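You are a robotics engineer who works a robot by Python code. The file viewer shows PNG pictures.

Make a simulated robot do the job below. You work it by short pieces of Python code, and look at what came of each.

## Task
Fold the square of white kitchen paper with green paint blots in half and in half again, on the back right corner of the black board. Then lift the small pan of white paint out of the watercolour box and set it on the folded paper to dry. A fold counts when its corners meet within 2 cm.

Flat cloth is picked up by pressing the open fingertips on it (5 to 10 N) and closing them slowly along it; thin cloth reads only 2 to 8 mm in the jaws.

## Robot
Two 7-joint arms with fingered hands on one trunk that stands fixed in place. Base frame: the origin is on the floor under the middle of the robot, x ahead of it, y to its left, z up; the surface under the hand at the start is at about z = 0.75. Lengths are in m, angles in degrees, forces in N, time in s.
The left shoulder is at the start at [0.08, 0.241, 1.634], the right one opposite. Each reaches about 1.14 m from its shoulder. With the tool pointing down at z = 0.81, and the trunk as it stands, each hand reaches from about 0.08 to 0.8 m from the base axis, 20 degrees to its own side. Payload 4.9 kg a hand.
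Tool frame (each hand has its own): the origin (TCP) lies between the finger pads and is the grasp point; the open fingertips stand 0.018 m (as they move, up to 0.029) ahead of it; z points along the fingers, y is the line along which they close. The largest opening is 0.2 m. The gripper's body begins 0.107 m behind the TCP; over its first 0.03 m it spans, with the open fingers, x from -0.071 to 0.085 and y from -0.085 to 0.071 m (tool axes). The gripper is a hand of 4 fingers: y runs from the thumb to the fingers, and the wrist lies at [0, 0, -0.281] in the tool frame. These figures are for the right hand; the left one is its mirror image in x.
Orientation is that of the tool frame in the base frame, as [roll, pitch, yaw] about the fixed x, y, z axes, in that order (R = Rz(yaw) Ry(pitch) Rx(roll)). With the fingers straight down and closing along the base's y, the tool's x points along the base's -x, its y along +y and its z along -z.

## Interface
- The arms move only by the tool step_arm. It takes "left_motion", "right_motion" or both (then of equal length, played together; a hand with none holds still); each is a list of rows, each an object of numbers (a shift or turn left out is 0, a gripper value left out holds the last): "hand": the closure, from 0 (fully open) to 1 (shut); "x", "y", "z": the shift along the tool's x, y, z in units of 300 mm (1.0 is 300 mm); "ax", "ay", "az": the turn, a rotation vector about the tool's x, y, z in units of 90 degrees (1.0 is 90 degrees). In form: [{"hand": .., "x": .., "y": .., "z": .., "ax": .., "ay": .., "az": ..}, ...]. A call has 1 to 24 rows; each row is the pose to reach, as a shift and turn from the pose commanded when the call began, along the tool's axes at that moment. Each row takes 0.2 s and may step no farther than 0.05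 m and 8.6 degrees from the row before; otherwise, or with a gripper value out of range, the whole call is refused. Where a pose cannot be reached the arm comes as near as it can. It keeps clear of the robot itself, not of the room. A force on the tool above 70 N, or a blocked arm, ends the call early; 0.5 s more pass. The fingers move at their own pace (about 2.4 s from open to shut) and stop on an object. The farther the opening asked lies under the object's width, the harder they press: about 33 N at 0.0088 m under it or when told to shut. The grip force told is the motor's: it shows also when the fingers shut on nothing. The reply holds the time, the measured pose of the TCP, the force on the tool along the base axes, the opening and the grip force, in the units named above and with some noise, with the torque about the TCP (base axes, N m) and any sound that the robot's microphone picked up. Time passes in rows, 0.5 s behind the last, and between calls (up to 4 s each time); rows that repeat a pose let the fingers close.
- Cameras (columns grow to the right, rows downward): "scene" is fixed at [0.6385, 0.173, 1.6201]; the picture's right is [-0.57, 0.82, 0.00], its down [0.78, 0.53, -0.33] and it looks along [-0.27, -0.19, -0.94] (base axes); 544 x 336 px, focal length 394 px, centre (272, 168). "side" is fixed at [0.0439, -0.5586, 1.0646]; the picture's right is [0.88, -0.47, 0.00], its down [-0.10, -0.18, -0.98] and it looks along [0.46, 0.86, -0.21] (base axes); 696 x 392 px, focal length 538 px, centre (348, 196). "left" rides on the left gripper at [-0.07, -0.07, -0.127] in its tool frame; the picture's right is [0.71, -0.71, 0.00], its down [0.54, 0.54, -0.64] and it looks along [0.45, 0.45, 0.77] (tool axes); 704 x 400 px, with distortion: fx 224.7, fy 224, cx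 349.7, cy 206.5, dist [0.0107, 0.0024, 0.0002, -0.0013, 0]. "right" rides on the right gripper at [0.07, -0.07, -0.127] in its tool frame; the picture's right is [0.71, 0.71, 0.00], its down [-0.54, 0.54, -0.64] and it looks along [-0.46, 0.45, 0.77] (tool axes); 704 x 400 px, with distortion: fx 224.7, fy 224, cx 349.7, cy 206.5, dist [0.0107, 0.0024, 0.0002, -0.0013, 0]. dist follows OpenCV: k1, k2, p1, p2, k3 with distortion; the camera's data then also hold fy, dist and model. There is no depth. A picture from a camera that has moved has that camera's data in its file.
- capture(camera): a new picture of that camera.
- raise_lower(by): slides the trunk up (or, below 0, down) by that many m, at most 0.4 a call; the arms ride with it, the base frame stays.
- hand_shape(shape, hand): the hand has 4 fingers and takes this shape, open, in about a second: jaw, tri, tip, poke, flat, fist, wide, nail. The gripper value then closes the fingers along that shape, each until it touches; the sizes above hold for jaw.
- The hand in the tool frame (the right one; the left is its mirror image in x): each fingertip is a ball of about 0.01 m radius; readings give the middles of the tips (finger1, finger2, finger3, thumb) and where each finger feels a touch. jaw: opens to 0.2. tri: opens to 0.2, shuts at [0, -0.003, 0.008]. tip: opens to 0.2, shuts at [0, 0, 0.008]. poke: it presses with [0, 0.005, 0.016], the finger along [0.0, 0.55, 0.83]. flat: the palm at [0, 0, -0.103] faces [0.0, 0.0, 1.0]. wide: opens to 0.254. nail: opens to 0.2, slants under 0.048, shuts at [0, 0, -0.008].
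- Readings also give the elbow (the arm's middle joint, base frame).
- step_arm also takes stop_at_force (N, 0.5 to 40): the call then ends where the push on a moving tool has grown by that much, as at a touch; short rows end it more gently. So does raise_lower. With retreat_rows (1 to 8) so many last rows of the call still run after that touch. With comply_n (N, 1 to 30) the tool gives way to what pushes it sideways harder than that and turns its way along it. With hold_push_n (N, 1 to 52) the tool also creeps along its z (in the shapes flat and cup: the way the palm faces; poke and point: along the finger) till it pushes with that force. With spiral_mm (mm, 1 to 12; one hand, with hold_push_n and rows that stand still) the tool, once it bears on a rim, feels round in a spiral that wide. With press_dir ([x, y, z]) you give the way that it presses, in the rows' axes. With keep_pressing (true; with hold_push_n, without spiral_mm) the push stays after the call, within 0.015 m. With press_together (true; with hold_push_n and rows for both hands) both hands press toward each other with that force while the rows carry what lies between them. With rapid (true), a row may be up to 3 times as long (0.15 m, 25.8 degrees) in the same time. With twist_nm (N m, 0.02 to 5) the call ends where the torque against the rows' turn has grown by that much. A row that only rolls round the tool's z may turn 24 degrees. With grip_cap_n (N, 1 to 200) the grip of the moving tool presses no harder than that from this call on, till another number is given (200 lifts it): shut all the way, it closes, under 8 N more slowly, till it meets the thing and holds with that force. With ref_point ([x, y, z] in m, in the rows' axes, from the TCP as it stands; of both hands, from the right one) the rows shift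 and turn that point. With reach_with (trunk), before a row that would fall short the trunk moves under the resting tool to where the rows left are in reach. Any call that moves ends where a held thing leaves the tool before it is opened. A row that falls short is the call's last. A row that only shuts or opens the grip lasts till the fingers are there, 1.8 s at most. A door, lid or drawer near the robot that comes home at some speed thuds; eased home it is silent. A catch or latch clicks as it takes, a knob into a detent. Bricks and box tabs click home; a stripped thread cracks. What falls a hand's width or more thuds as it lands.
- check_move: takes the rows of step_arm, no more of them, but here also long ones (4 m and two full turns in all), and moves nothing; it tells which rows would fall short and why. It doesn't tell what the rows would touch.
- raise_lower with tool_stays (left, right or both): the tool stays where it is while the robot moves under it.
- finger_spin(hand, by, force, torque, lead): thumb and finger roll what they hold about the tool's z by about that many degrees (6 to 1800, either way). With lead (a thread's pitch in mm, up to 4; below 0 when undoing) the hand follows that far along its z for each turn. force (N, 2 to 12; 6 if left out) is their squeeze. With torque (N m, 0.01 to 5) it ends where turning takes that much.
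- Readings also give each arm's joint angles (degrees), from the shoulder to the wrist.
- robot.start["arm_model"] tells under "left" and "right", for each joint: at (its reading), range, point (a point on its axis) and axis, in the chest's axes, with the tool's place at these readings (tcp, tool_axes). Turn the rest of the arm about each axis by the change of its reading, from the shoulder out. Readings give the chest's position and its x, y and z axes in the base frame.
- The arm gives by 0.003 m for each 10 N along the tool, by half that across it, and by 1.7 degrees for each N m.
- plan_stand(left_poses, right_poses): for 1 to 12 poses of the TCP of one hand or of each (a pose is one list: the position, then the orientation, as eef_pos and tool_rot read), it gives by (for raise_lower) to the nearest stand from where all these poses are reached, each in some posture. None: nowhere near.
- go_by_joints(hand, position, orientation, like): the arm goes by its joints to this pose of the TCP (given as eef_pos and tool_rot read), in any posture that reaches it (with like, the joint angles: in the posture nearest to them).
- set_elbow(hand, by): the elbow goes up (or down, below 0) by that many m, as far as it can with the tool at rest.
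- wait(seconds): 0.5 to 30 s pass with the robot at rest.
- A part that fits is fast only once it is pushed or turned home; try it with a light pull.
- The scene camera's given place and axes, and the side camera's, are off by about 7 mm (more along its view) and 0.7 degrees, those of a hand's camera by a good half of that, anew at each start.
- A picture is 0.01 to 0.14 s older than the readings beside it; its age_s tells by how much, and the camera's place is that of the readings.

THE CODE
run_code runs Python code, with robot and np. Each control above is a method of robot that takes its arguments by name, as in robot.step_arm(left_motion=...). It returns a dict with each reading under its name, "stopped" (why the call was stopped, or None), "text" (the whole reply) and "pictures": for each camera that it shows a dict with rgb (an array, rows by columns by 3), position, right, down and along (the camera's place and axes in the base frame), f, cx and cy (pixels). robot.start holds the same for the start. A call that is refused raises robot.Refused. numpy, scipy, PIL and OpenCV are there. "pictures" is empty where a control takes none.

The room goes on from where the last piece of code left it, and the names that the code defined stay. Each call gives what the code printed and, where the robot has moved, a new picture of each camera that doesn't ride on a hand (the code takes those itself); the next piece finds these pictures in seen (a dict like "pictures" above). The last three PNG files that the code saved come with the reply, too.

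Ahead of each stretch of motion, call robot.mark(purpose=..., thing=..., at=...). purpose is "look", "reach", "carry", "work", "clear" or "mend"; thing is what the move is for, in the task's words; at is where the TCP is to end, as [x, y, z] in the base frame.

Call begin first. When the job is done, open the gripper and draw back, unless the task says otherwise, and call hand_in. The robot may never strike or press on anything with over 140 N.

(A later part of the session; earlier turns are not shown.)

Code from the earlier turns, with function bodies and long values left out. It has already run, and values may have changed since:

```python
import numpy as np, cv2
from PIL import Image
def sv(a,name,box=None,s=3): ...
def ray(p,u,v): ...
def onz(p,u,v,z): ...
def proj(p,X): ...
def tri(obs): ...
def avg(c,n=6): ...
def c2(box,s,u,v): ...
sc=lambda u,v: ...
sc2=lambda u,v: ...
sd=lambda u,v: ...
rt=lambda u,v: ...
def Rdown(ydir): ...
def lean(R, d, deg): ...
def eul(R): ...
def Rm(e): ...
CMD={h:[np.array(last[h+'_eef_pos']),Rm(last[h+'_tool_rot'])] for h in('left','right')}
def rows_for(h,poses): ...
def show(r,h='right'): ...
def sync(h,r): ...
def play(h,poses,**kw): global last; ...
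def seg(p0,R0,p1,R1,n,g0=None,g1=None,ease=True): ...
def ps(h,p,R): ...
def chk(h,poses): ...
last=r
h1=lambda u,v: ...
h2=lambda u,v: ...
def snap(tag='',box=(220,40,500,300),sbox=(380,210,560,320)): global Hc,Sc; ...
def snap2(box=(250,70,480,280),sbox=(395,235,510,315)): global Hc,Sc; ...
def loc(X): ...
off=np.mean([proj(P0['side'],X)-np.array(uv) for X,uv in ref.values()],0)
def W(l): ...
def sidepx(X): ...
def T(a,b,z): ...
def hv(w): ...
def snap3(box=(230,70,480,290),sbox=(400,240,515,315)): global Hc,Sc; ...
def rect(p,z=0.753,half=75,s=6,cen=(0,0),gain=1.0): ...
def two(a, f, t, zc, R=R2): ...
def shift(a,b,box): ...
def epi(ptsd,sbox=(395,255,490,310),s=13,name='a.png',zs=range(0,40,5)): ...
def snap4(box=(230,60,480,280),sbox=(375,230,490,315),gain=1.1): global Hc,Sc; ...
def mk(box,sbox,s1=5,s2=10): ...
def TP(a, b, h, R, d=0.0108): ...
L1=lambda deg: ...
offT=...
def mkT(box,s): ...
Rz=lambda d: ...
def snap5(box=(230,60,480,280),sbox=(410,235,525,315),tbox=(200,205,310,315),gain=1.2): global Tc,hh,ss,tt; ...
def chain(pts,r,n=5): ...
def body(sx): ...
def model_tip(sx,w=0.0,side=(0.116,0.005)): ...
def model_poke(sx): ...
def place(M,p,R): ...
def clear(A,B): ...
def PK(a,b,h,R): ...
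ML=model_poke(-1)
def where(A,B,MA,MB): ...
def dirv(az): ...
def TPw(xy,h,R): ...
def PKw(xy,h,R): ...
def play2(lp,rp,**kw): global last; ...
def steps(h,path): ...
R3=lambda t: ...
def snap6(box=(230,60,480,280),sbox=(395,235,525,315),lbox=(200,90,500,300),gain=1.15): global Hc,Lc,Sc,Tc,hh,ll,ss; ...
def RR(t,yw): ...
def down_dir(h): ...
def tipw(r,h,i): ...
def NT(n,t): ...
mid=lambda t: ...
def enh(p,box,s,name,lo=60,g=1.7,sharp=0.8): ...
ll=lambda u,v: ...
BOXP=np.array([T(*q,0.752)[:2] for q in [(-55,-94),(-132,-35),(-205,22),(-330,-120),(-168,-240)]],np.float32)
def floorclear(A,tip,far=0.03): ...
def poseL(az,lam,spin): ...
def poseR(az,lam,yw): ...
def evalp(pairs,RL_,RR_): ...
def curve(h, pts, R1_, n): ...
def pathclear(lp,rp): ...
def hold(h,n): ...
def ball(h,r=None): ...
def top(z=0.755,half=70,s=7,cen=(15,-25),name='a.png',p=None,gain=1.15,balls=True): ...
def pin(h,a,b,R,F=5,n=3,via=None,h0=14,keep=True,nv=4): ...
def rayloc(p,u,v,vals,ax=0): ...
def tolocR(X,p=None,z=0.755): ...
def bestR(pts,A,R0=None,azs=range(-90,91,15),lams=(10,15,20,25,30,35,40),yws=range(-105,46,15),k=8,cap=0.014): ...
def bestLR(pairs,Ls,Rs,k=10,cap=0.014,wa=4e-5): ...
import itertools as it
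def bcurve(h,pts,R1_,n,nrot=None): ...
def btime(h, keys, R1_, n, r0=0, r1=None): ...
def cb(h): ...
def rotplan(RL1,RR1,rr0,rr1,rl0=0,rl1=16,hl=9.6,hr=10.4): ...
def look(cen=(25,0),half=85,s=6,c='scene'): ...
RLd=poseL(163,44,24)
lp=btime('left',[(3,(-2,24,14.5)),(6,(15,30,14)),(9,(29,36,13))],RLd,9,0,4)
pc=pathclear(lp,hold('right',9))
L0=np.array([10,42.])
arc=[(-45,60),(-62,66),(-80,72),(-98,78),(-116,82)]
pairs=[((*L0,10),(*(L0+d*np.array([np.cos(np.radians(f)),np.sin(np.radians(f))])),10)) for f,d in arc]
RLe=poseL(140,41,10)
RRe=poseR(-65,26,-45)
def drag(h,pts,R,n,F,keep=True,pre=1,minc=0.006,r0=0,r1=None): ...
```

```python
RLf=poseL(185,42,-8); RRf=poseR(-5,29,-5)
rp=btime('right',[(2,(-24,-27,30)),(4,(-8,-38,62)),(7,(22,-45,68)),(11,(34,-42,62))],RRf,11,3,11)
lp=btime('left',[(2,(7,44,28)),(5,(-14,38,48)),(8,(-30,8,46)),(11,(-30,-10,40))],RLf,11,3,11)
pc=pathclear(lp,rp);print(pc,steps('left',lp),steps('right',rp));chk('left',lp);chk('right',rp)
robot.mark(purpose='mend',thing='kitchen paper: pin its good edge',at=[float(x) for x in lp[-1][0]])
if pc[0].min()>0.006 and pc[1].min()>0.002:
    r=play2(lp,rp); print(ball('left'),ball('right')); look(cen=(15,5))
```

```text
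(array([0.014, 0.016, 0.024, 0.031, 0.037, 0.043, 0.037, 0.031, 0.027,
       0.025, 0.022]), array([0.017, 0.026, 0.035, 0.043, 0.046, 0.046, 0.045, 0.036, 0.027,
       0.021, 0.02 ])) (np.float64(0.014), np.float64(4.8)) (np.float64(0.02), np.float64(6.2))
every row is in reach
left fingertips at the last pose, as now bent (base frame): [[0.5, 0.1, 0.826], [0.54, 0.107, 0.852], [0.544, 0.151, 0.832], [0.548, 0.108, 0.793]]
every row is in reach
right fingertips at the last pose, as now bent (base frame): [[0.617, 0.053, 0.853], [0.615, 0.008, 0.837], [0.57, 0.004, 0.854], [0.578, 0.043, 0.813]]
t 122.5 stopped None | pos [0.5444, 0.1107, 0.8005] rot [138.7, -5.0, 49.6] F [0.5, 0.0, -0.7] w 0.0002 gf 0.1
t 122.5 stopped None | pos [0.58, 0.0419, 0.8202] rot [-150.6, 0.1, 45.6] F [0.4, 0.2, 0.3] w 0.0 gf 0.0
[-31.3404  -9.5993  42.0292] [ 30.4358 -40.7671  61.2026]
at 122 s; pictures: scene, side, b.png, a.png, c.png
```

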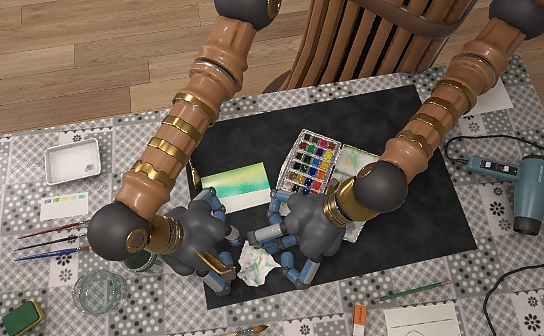

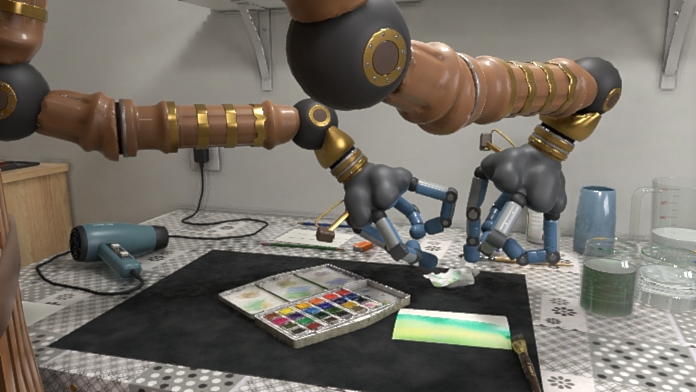

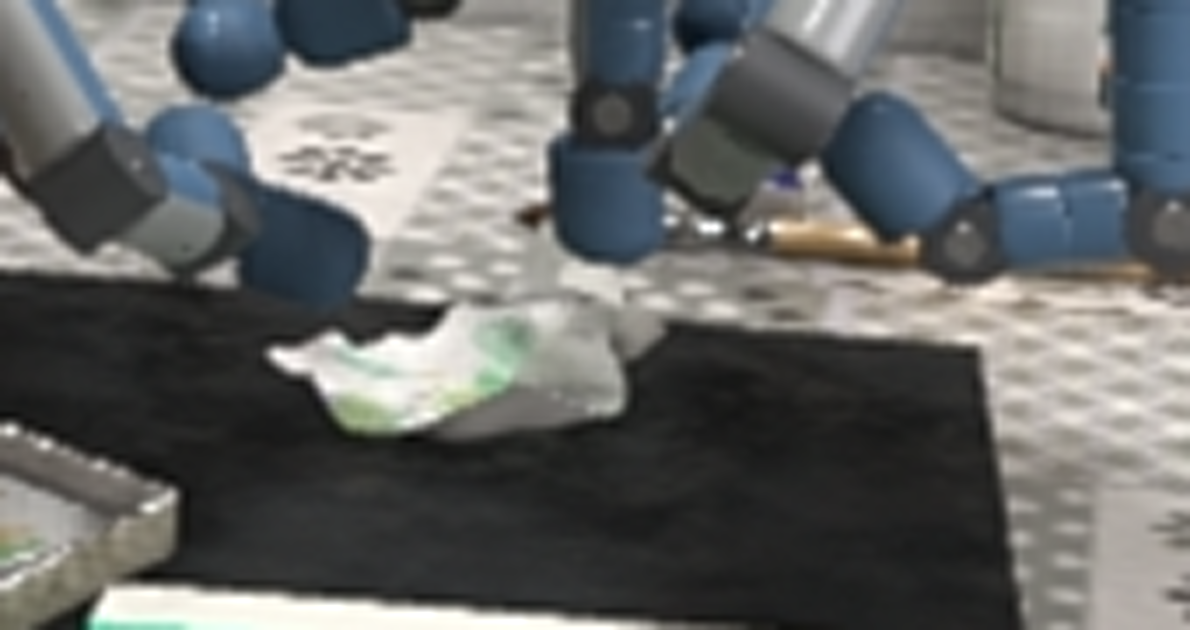

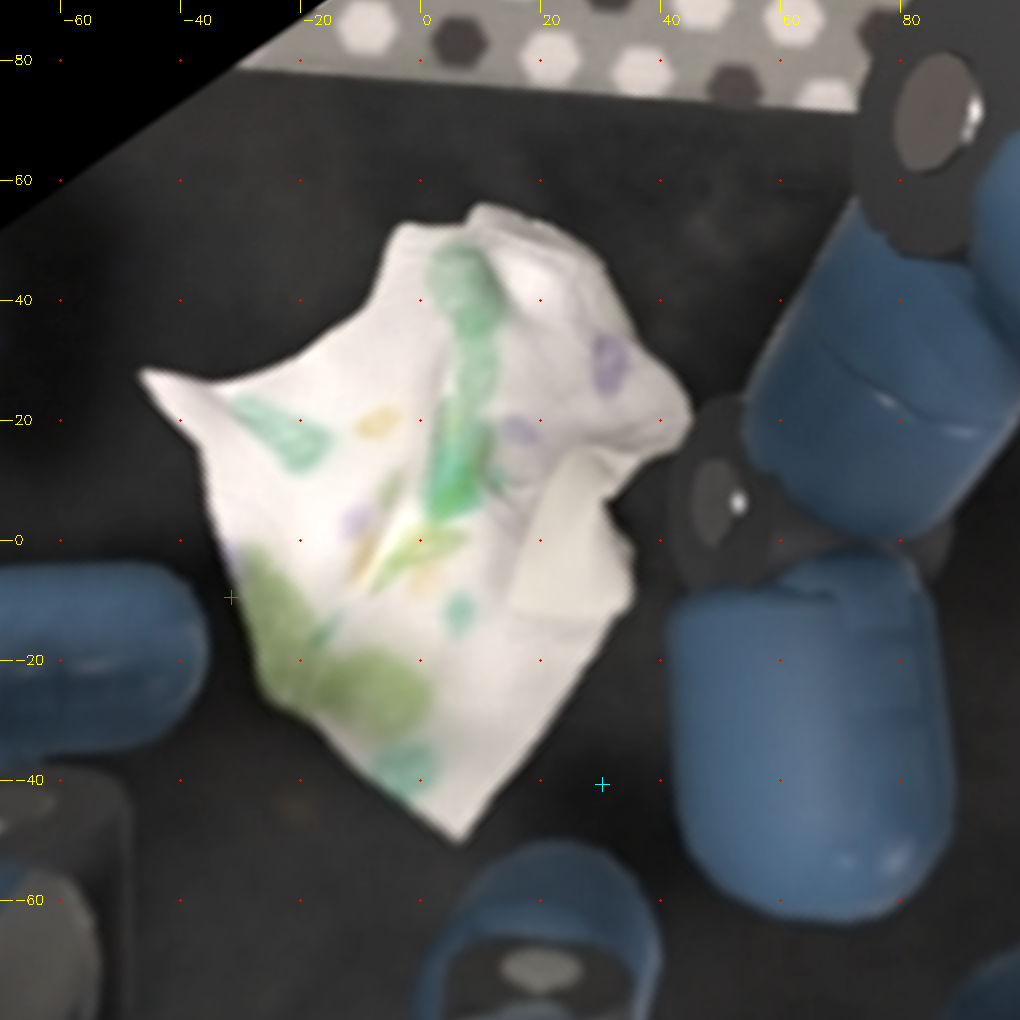

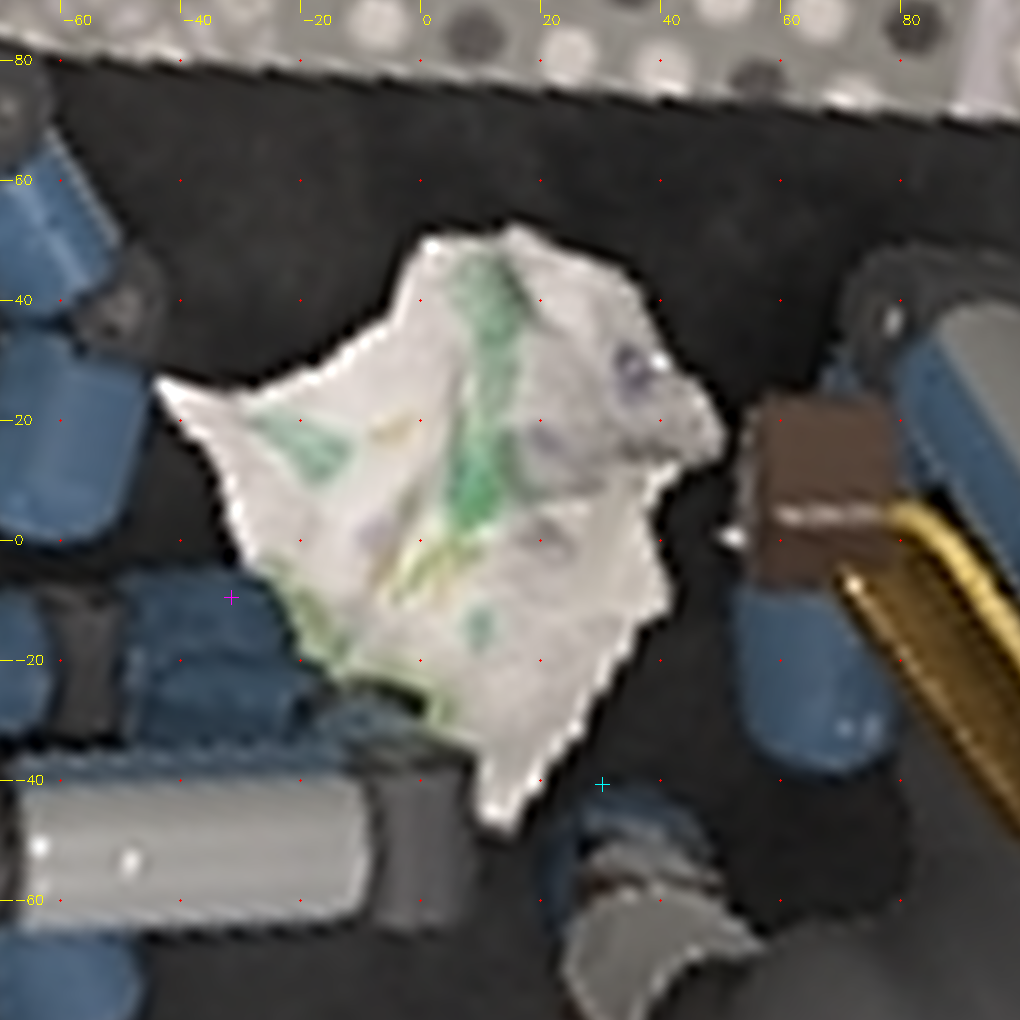

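```python
Hc=avg('right',8);Tc=avg('scene',8);Sc=avg('side',8);Lc=avg('left',6)
def con(im,lo=110,hi=245): return np.clip((im.astype(float)-lo)*255/(hi-lo),0,255).astype(np.uint8)
a=con(rect(Hc,0.755,60,8,(5,2),1.0),90,235);b=con(rect(Tc,0.755,60,8,(5,2),1.0),120,250)
Image.fromarray(np.hstack([a,b])).save('a.png')
sv(Sc,'b.png',(415,250,490,295),16)
sv(np.clip(Lc['rgb']*1.1,0,255).astype(np.uint8),'c.png',(260,100,420,260),6)
print(loc(np.array(Hc['position'])),loc(np.array(Lc['position'])),off,offT)
```

```text
[ 43.1204  27.0526 211.9   ] [-173.9694  -80.989    90.4   ] [-2.2872 -3.7751] [1.1657 0.2874]
at 122 s; pictures: a.png, b.png, c.png
```

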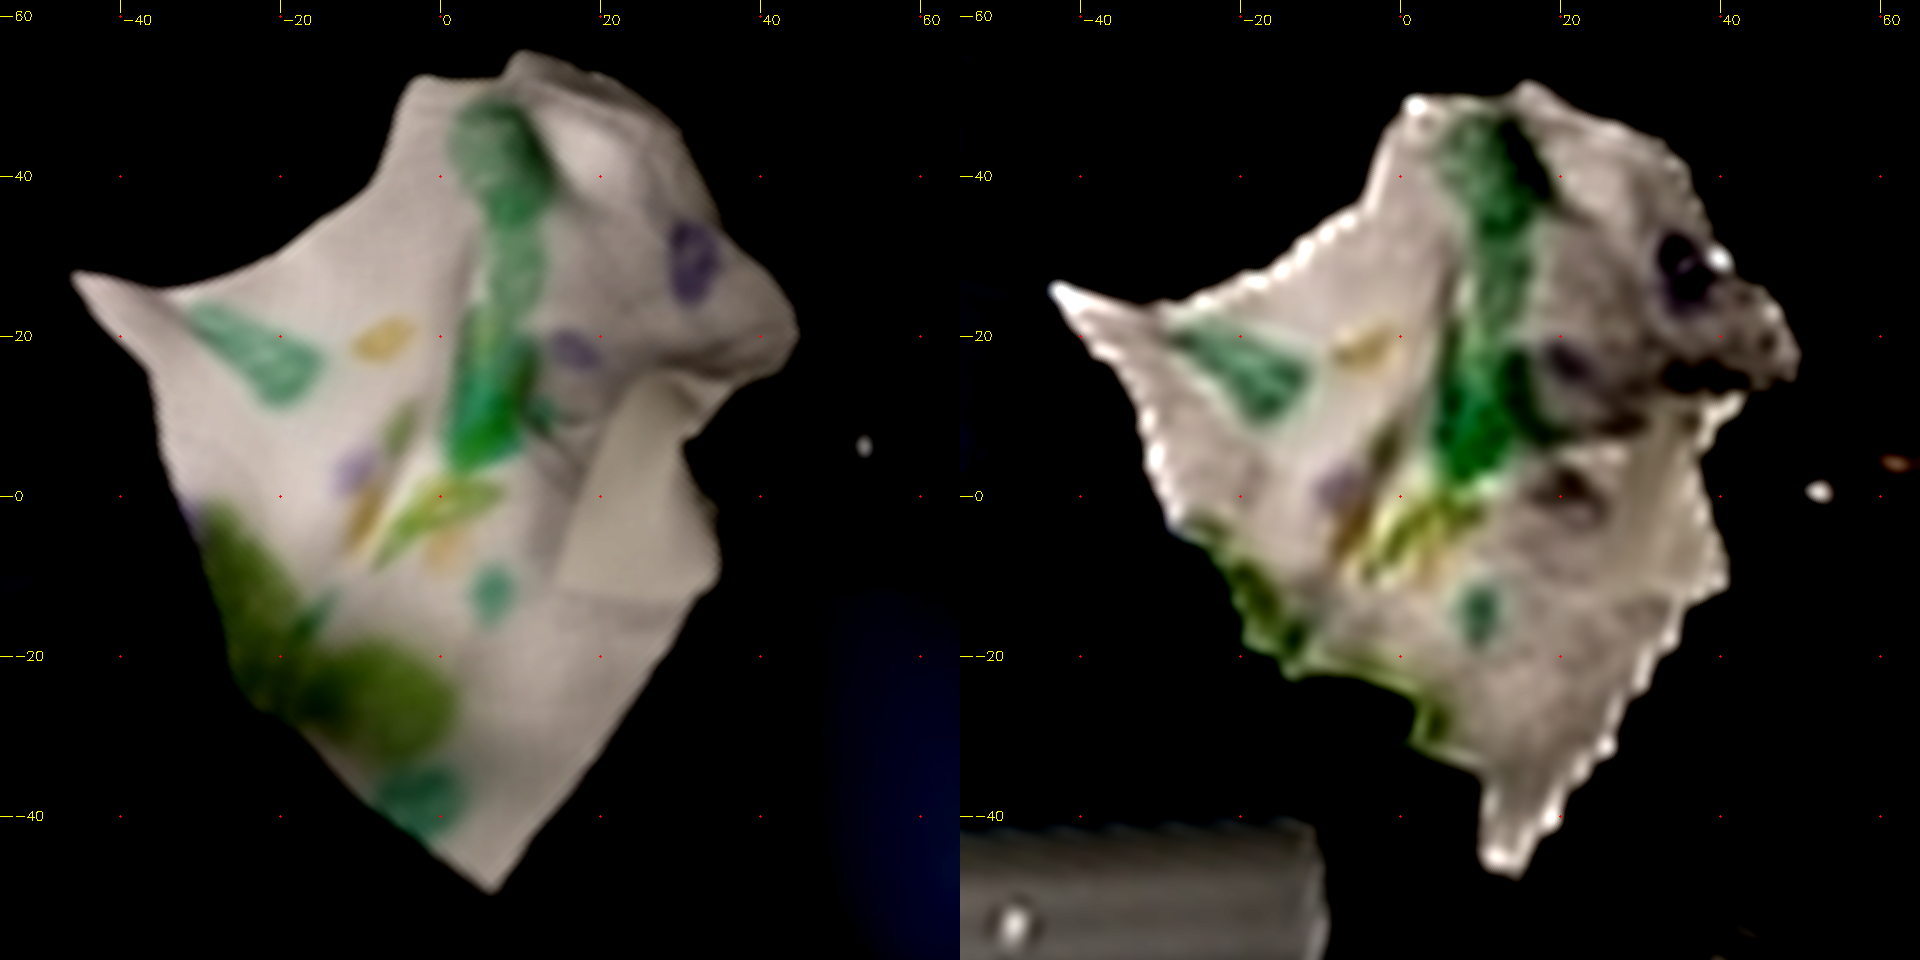

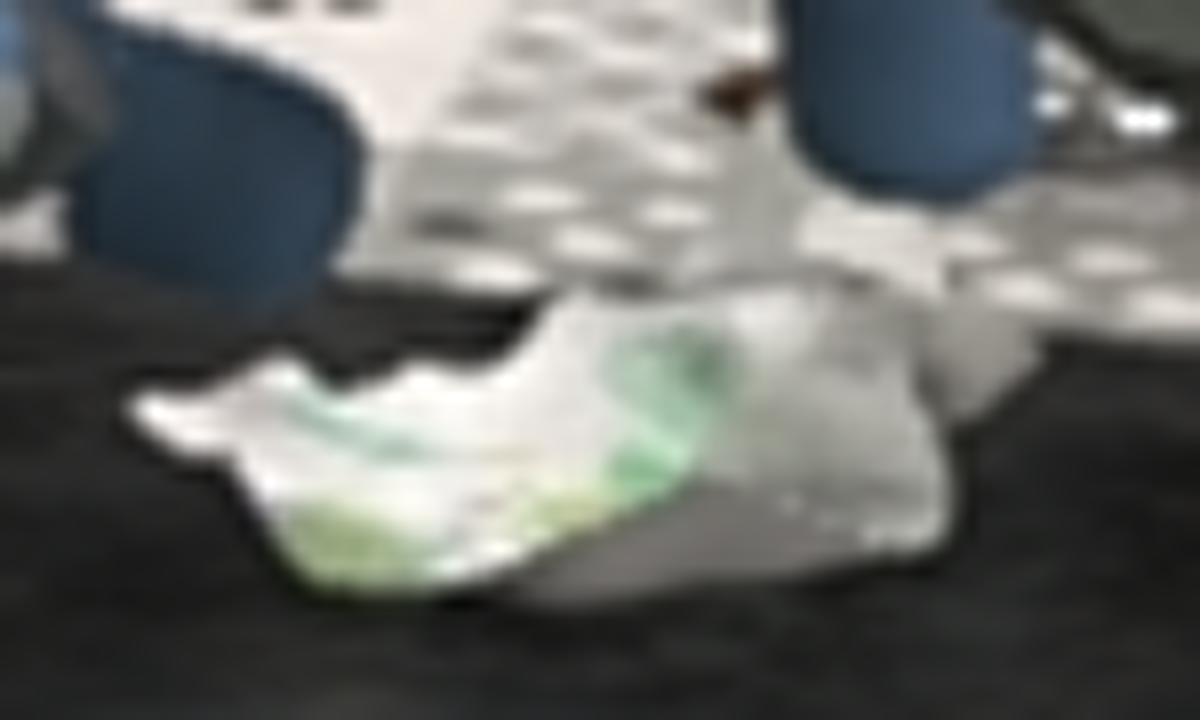

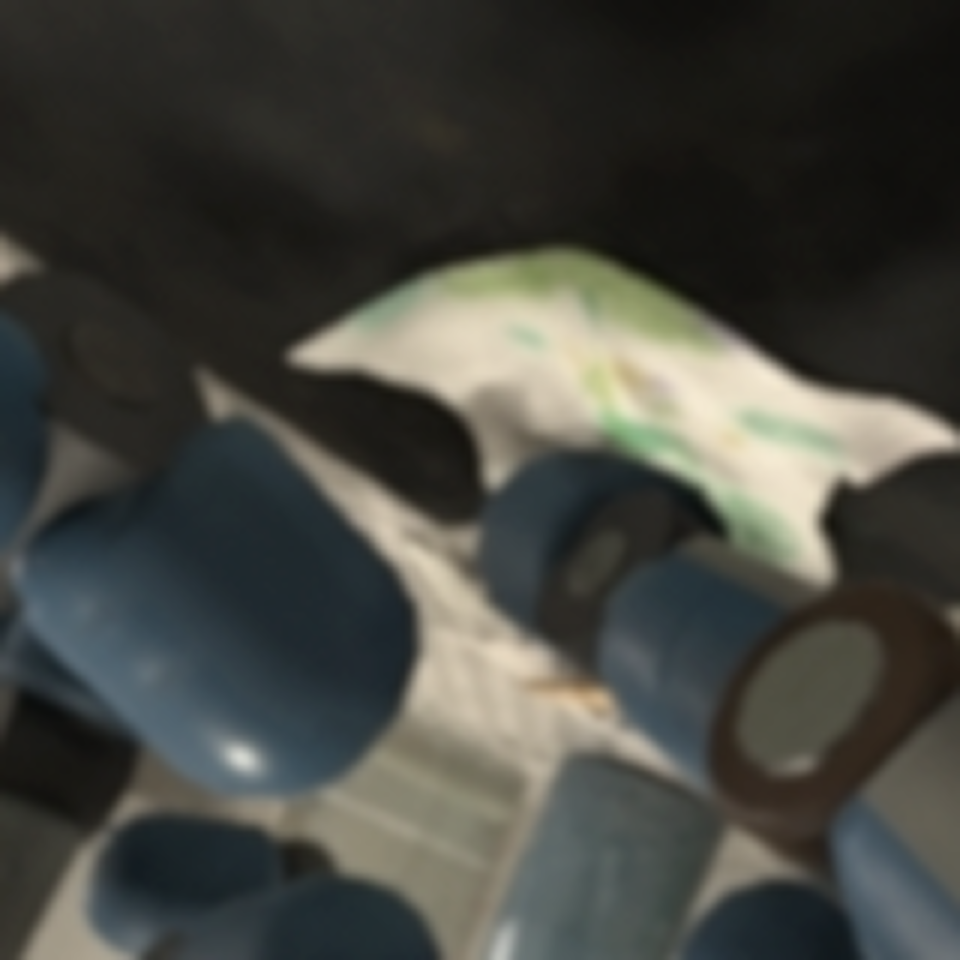

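```python
RLg=poseL(180,41,-5)
lp=btime('left',[(3,(-8,-32,40)),(5,(7,-36,30)),(7,(8,-36,13))],RLg,7)
rp=btime('right',[(3,(54,-22,66)),(7,(58,-14,66))],RRf,7)
pc=pathclear(lp,rp);print(pc)
robot.mark(purpose='mend',thing='kitchen paper: pin its front corner',at=[float(x) for x in PK(-28,-47,10,RLg)])
assert pc[0].min()>0.006 and pc[1].min()>0.002
r=play2(lp,rp)
r=play('left',hold('left',2),hold_push_n=5,press_dir=down_dir('left'),keep_pressing=True)
r=drag('left',[(-28,-47)],RLg,6,5,pre=0)
look(cen=(15,-5))
```

```text
(array([0.017, 0.017, 0.018, 0.015, 0.014, 0.015, 0.015]), array([0.014, 0.011, 0.009, 0.009, 0.009, 0.009, 0.01 ]))
t 124.4 stopped None | pos [0.5564, 0.0667, 0.772] rot [139.4, -3.1, 47.0] F [0.1, -0.4, -0.5] w 0.0002 gf 0.0
t 124.4 stopped None | pos [0.6173, 0.0485, 0.8237] rot [-150.9, 0.0, 45.4] F [-0.3, 0.1, -0.1] w 0.0 gf 0.1
t 125.2 stopped None | pos [0.5555, 0.0665, 0.7694] rot [139.4, -3.1, 47.0] F [1.1, 0.4, 0.1] w 0.0002 gf 0.1
clear 0.021 0.01 (np.float64(0.007), np.float64(0.1))
t 127.1 stopped None | pos [0.5263, 0.0815, 0.7647] rot [139.1, -3.1, 46.7] F [-0.2, 0.1, 5.3] w 0.0002 gf 0.1
[-26.6835 -45.1658  10.2689] [ 55.0698 -12.0633  64.581 ] [0.5, 0.2, 0.4]
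at 127 s; pictures: scene, side, b.png, a.png, c.png
```

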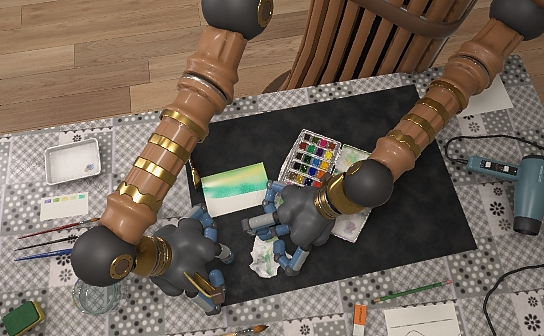

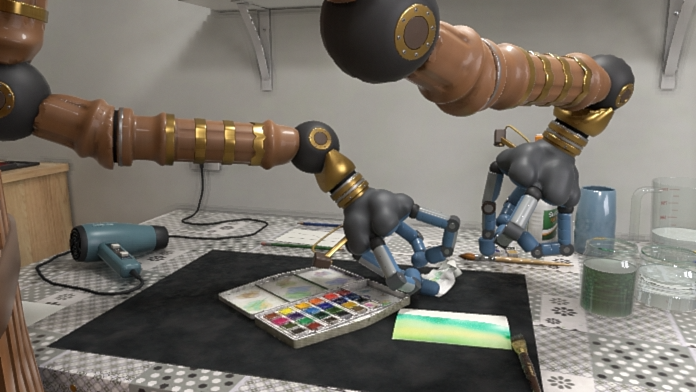

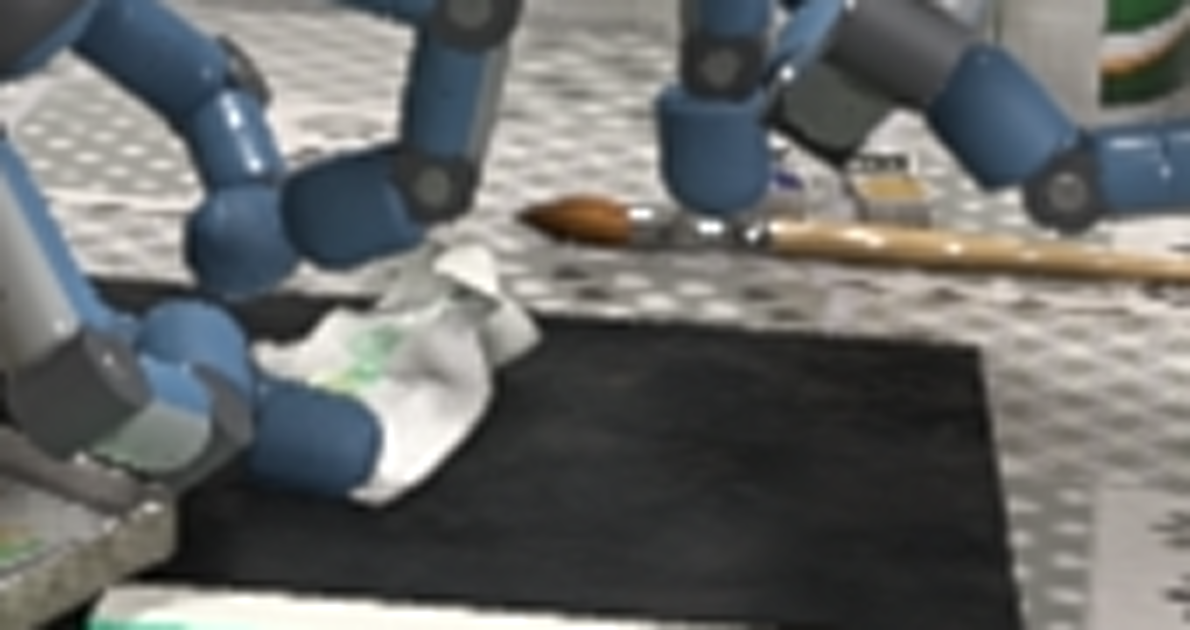

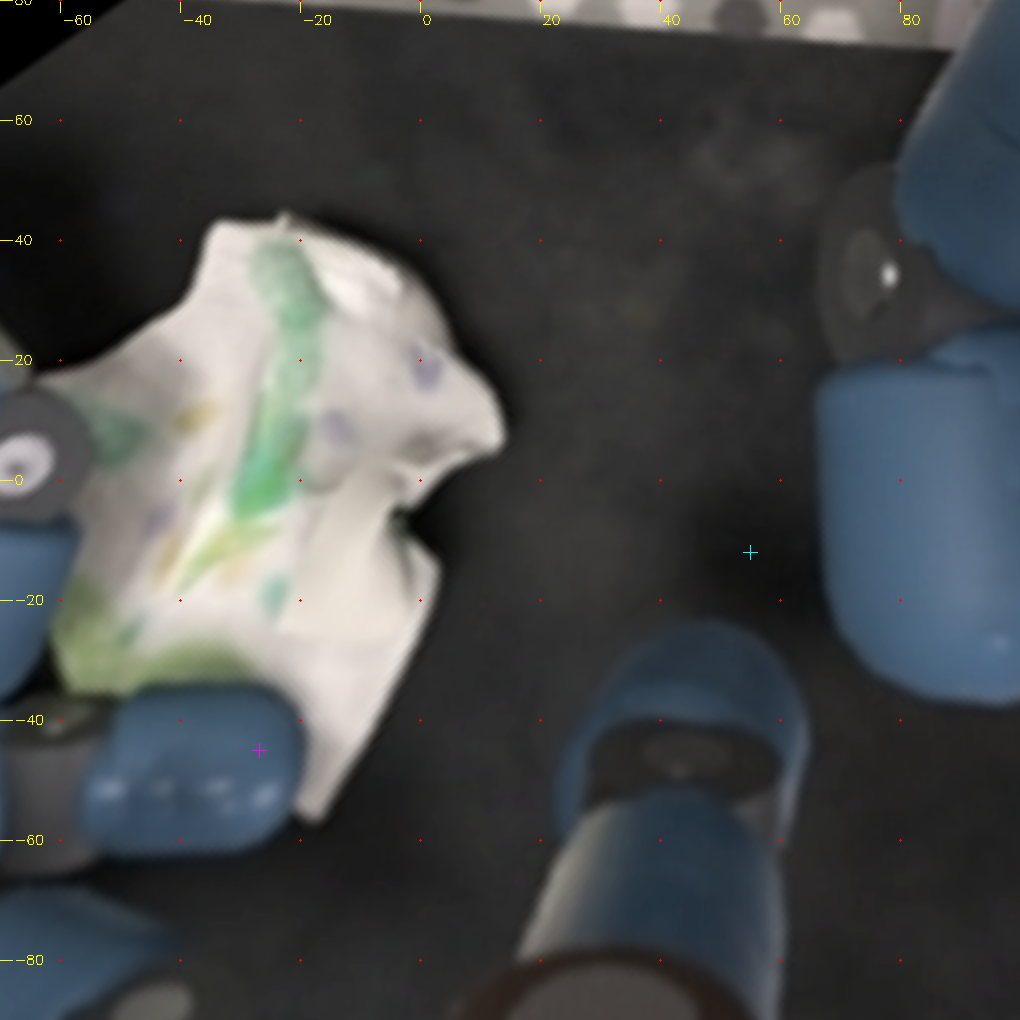

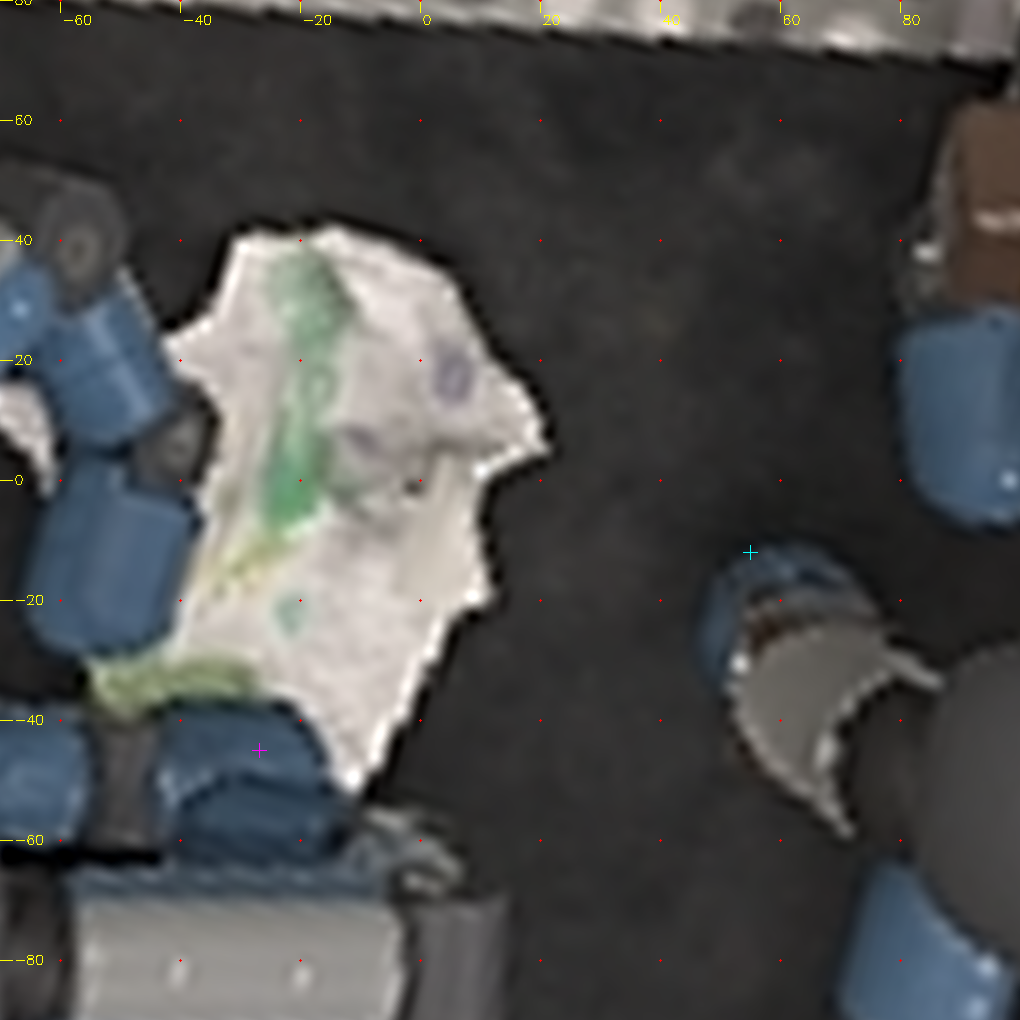

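```python
A=place(ML,*CMD['left']);pl=cb('left');print(pl)
def pol(f,d,h=10,o=None): o=cb('left') if o is None else o; return (o[0]+d*np.cos(np.radians(f)),o[1]+d*np.sin(np.radians(f)),h)
bestR([pol(72,62,40),pol(72,62),pol(50,62),pol(20,62)],A,azs=range(-30,46,15),lams=(20,24,28,31),yws=range(-60,46,15))
for d in (28,32,36):
    print(d);bestR([pol(0,d,30),pol(0,d,12),pol(0,60,12),pol(0,105,20)],A,azs=range(-45,46,15),lams=(20,24,28,31),yws=range(-60,61,15),k=3)
```

```text
[-25.9071 -45.1053   8.1609]
(np.float64(0.0123), 0.015, 0.009, 0, 28, 30, 34, 1, 15)
(np.float64(0.0116), 0.016, 0.009, 15, 28, 45, 48, -2, 15)
(np.float64(0.0114), 0.013, 0.01, 30, 24, 30, 35, 8, 4)
(np.float64(0.0112), 0.014, 0.011, 30, 24, 45, 49, 3, 11)
(np.float64(0.0111), 0.013, 0.011, 15, 24, 30, 34, 6, 10)
(np.float64(0.0108), 0.013, 0.006, 30, 28, 15, 22, 8, -4)
(np.float64(0.0105), 0.013, 0.013, 15, 24, 45, 48, 1, 16)
(np.float64(0.0102), 0.017, 0.006, 15, 28, 30, 33, 2, 9)
28
(np.float64(-0.0029), -0.0, -0.004, -15, 31, 45, 51, -3, 30)
(np.float64(-0.0032), -0.001, -0.005, -15, 31, -45, 39, -5, -15)
(np.float64(-0.0034), -0.001, -0.003, -30, 28, -60, 53, -6, -14)
32
(np.float64(-0.0006), 0.002, -0.004, -15, 31, 45, 51, -3, 30)
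(np.float64(-0.0006), 0.001, -0.005, -15, 31, -45, 39, -5, -15)
(np.float64(-0.0015), 0.0, 0.001, -15, 28, -45, 39, -2, -15)
36
(np.float64(0.0013), 0.003, 0.001, -15, 28, -45, 39, -2, -15)
(np.float64(0.0006), 0.003, 0.002, -15, 28, 45, 51, -1, 29)
(np.float64(0.0), 0.002, 0.009, -15, 24, -45, 39, 1, -16)
at 127 s; pictures: none, as the robot has not moved
```

```python
pl=tuple(cb('left')[:2])+(10,)
for f0,d0 in ((55,34),(55,40),(35,34)):
    print(f0,d0)
    res=bestLR([(pl,pol(f0-25,d0+4,35)),(pl,pol(f0,d0,14)),(pl,pol(f0-5,50,12)),(pl,pol(25,75,12))],list(it.product((165,180,195,210,225),(41,46),(-30,-15,0,15,30))),list(it.product((0,20,40,60),(24,28,31),(-30,0,15,30,45,60))),k=5)
```

```text
55 34
0.0106 0.012 0.003 0.004 (195, 46, -15) (0, 31, 0) 11 5 2 0
0.01 0.012 0.003 0.004 (195, 46, -15) (20, 31, 15) 11 20 3 -1
0.01 0.011 0.005 0.005 (165, 46, 0) (20, 31, 0) 12 12 4 -9
0.0098 0.012 0.007 0.007 (195, 41, -15) (60, 31, 30) 10 41 13 -8
0.0098 0.012 0.003 0.01 (195, 46, -15) (40, 28, 15) 11 25 10 -8
55 40
0.0123 0.014 0.007 0.006 (195, 41, -15) (40, 31, 15) 10 26 8 -10
0.0119 0.016 0.007 0.007 (195, 41, -15) (60, 31, 30) 10 41 13 -8
0.0119 0.014 0.007 0.011 (195, 41, -15) (60, 28, 30) 10 40 14 -6
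0.0117 0.014 0.005 0.005 (165, 46, 0) (20, 31, 0) 12 12 4 -9
0.0115 0.013 0.008 0.006 (165, 41, 0) (40, 31, 15) 11 26 8 -10
35 34
0.009 0.01 0.002 0.005 (180, 41, -15) (20, 31, 0) 9 12 4 -9
0.0087 0.011 0.002 0.004 (165, 41, -15) (0, 31, 0) 23 5 2 0
0.0087 0.01 0.002 0.007 (165, 41, -15) (0, 28, 0) 23 5 5 0
0.0086 0.01 0.003 0.01 (195, 46, -15) (40, 31, 0) 11 22 10 -18
0.0084 0.012 0.002 0.013 (165, 41, -15) (20, 24, 0) 23 12 10 -7
at 127 s; pictures: none, as the robot has not moved
```

```python
RLh=poseL(190,44,-12); RRg=poseR(10,30,5)
bl=cb('left');dR=np.array([2.5,-1.5,1.4])
lp=btime('left',[(8,bl)],RLh,8,0,4)
rp=btime('right',[(2,np.array((30,-26,58))+dR),(4,np.array((6,-27,38))+dR),(6,np.array((-5,-20,21))+dR),(8,np.array((-6,-17,12.5))+dR)],RRg,8,0,5)
pc=pathclear(lp,rp);print(pc,steps('right',rp));chk('right',rp)
robot.mark(purpose='mend',thing='kitchen paper: stroke along the front edge',at=[float(x) for x in PK(66,-36,10,RRg)])
assert pc[0].min()>0.006 and pc[1].min()>0.002
r=play2(lp,rp);print(ball('left'),ball('right'))
look(cen=(15,-5))
```

```text
(array([0.033, 0.022, 0.013, 0.009, 0.01 , 0.01 , 0.011, 0.013]), array([0.005, 0.003, 0.004, 0.002, 0.002, 0.002, 0.002, 0.002])) (np.float64(0.016), np.float64(2.5))
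every row is in reach
right fingertips at the last pose, as now bent (base frame): [[0.602, 0.103, 0.803], [0.608, 0.057, 0.788], [0.565, 0.046, 0.807], [0.563, 0.086, 0.765]]
Traceback (most recent call last):
  File "code103", line 8, in <module>
    assert pc[0].min()>0.006 and pc[1].min()>0.002
           ^^^^^^^^^^^^^^^^^^^^^^^^^^^^^^^^^^^^^^^
AssertionError
at 127 s; pictures: scene, side
```

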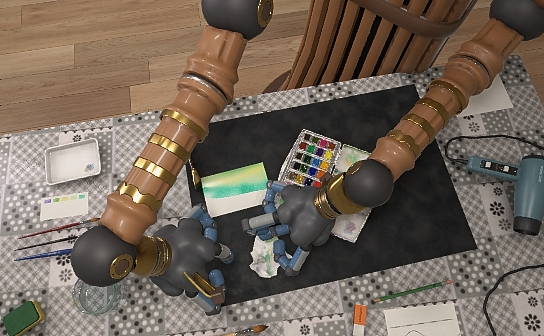

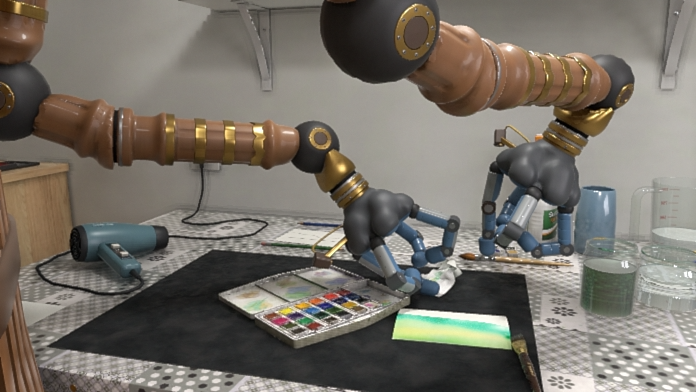

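```python
def lowest(A,tip,far=0.03):
    o=[]
    for i,q in enumerate(A):
        if np.linalg.norm(q[:3]-tip)<far or q[2]-q[3]>0.8: continue
        inb=cv2.pointPolygonTest(BOXP*1000,(float(q[0]*1000),float(q[1]*1000)),True)>-q[3]*700
        o.append((round(q[2]-q[3]-(0.766 if inb else 0.752),4),i,inb,np.round(loc(q[:3]))))
    return sorted(o,key=lambda x:x[0])[:3]
print(lowest(place(ML,lp[-1][0],lp[-1][1]),W(bl)))
RLh=poseL(186,42.5,-10)
lp=btime('left',[(8,bl)],RLh,8,0,4)
pc=pathclear(lp,rp);print(pc,lowest(place(ML,lp[-1][0],lp[-1][1]),W(bl)))
if pc[0].min()>0.006 and pc[1].min()>0.0025:
    r=play2(lp,rp);print(ball('left'),ball('right'))
    look(cen=(15,-5))
```

```text
[(np.float64(0.0023), 52, np.True_, array([ -53., -101.,   28.])), (np.float64(0.0044), 53, np.True_, array([-54., -95.,  30.])), (np.float64(0.0045), 19, np.False_, array([-62., -47.,  16.]))]
(array([0.032, 0.021, 0.012, 0.007, 0.009, 0.009, 0.01 , 0.012]), array([0.006, 0.005, 0.003, 0.002, 0.002, 0.002, 0.002, 0.002])) [(np.float64(0.0024), 50, np.True_, array([ -54., -105.,   28.])), (np.float64(0.0024), 51, np.True_, array([ -54., -105.,   28.])), (np.float64(0.0044), 52, np.True_, array([-55., -99.,  30.]))]
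at 127 s; pictures: none, as the robot has not moved
```

```python
out=[]
for l in it.product((180,186,192,198),(41,43,45),(-12,-8,-4,0)):
    lp=btime('left',[(8,bl)],poseL(*l),8,0,4);pc=pathclear(lp,rp);out.append((min(pc[0].min(),pc[1].min()+0.005),pc[0].min(),pc[1].min(),l))
out.sort(reverse=True);print(out[:4])
RLh=poseL(*out[0][3]);lp=btime('left',[(8,bl)],RLh,8,0,4)
if out[0][0]>=0.008:
    r=play2(lp,rp);print(ball('left'),ball('right'))
    look(cen=(15,-5))
```

```text
[(np.float64(0.008), np.float64(0.008), np.float64(0.003), (180, 43, -8)), (np.float64(0.007), np.float64(0.009), np.float64(0.002), (192, 45, -12)), (np.float64(0.007), np.float64(0.009), np.float64(0.002), (180, 45, -8)), (np.float64(0.007), np.float64(0.009), np.float64(0.002), (180, 41, -12))]
t 129.2 stopped None | pos [0.5251, 0.0811, 0.7674] rot [137.1, -5.4, 44.8] F [-0.3, -0.9, 9.1] w 0.0002 gf 0.1
t 129.2 stopped None | pos [0.566, 0.0834, 0.7718] rot [-150.2, 3.0, 56.2] F [-0.3, 0.1, -0.2] w 0.0 gf 0.2
[-27.3466 -46.3917   9.5332] [ -6.7767 -18.6849  12.822 ]
at 129 s; pictures: scene, side, b.png, a.png, c.png
```

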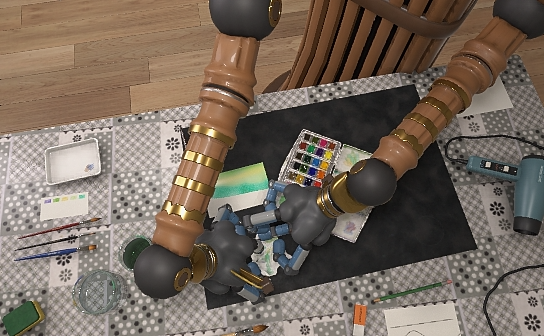

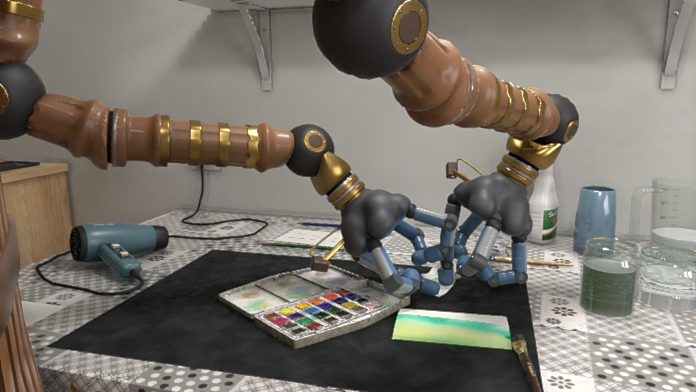

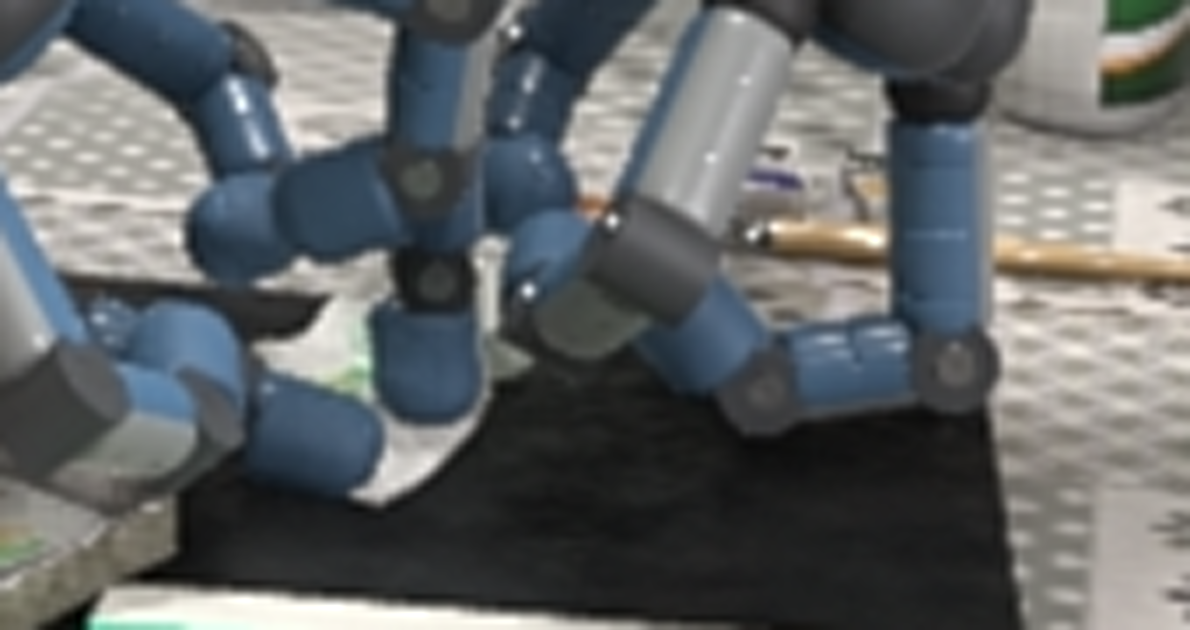

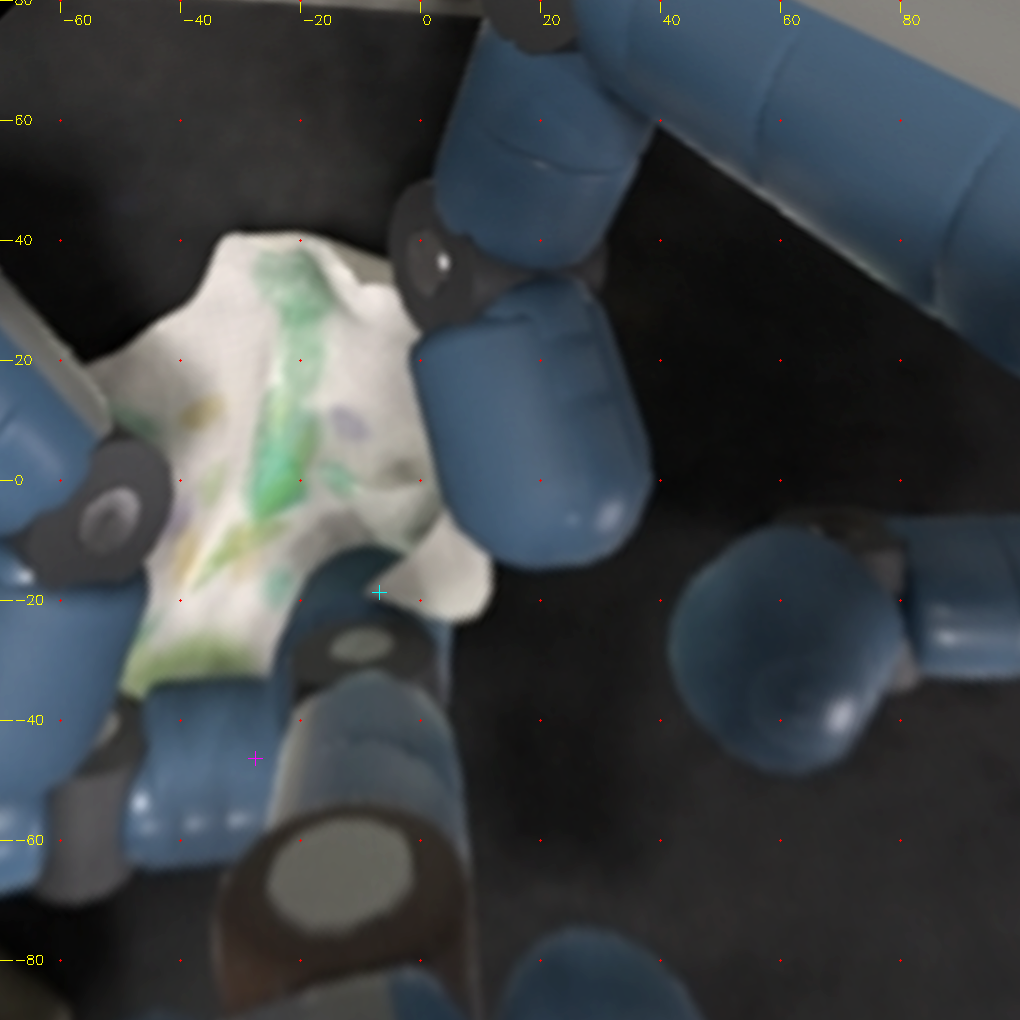

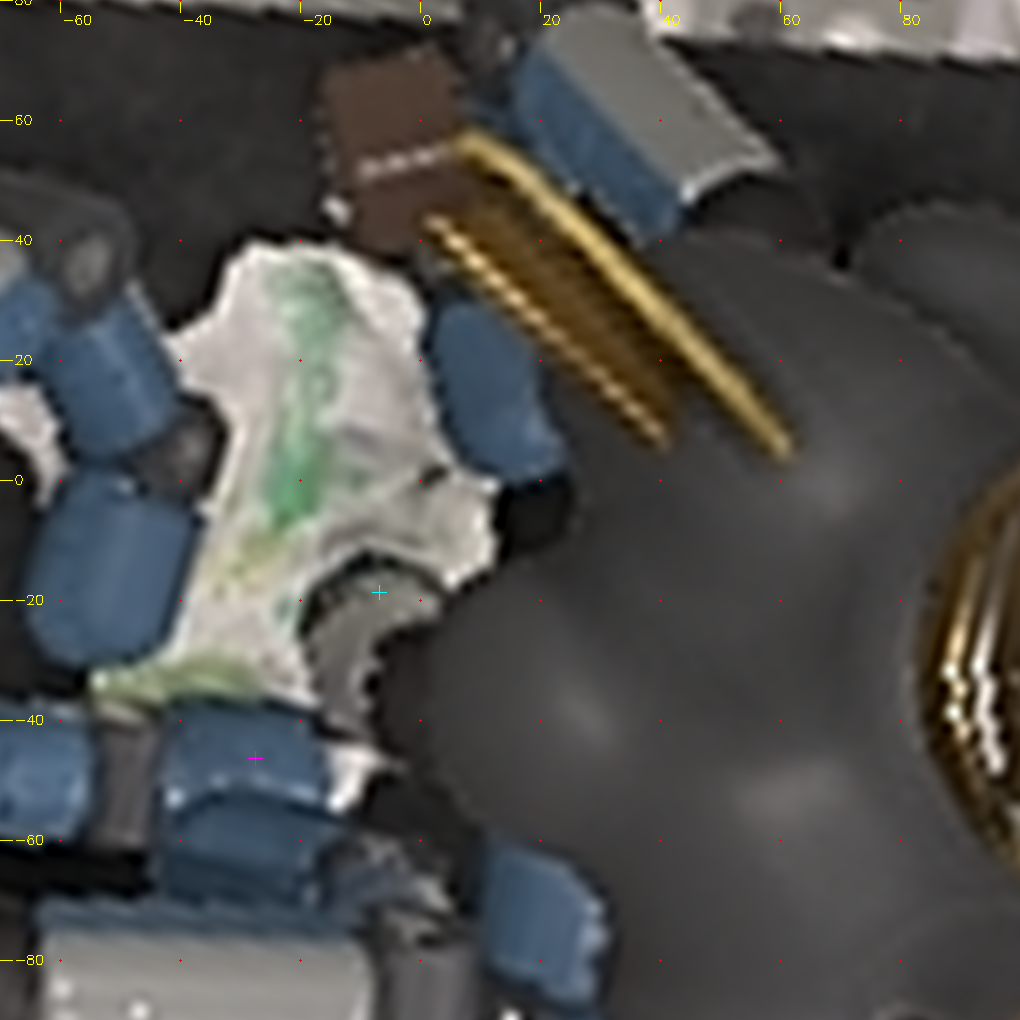

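```python
o=np.array([-27.3,-46.4])
r=drag('right',[pol(53,50,o=o),pol(42,66,o=o),pol(24,80,o=o),pol(6,92,o=o)],poseR(0,28,-5),14,1.5,pre=1)
look(cen=(15,-5))
```

```text
clear 0.013 -0.004 (np.float64(0.009), np.float64(0.9))
Traceback (most recent call last):
  File "code106", line 3, in <module>
    r=drag('right',[pol(53,50,o=o),pol(42,66,o=o),pol(24,80,o=o),pol(6,92,o=o)],poseR(0,28,-5),14,1.5,pre=1)
  File "code97", line 9, in drag
    assert pc[0].min()>minc and pc[1].min()>0.001 and s[1]<8.5
           ^^^^^^^^^^^^^^^^^^^^^^^^^^^^^^^^^^^^^^^^^^^^^^^^^^^
AssertionError
at 129 s; pictures: none, as the robot has not moved
```

```python
A=place(ML,*CMD['left'])
for f in (6,15):
    print(f);bestR([pol(24,80,o=o),pol(f,92,o=o),pol(f,100,o=o)],A,azs=range(-30,46,15),lams=(15,20,24,28),yws=range(-45,46,15),k=4)
```

```text
6
(np.float64(0.0134), 0.035, 0.01, 15, 24, 15, 11, 9, 2)
(np.float64(0.0133), 0.037, 0.011, 30, 24, 15, 13, 11, -2)
(np.float64(0.0133), 0.031, 0.014, 15, 20, 15, 13, 13, 3)
(np.float64(0.0132), 0.033, 0.015, 30, 20, 15, 15, 14, 0)
15
(np.float64(0.0134), 0.047, 0.009, 30, 28, 0, 12, 9, -12)
(np.float64(0.0134), 0.044, 0.013, 30, 24, 0, 12, 12, -10)
(np.float64(0.0134), 0.037, 0.008, 15, 20, 0, 11, 14, -4)
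(np.float64(0.0134), 0.035, 0.01, 15, 24, 15, 11, 9, 2)
at 129 s; pictures: none, as the robot has not moved
```

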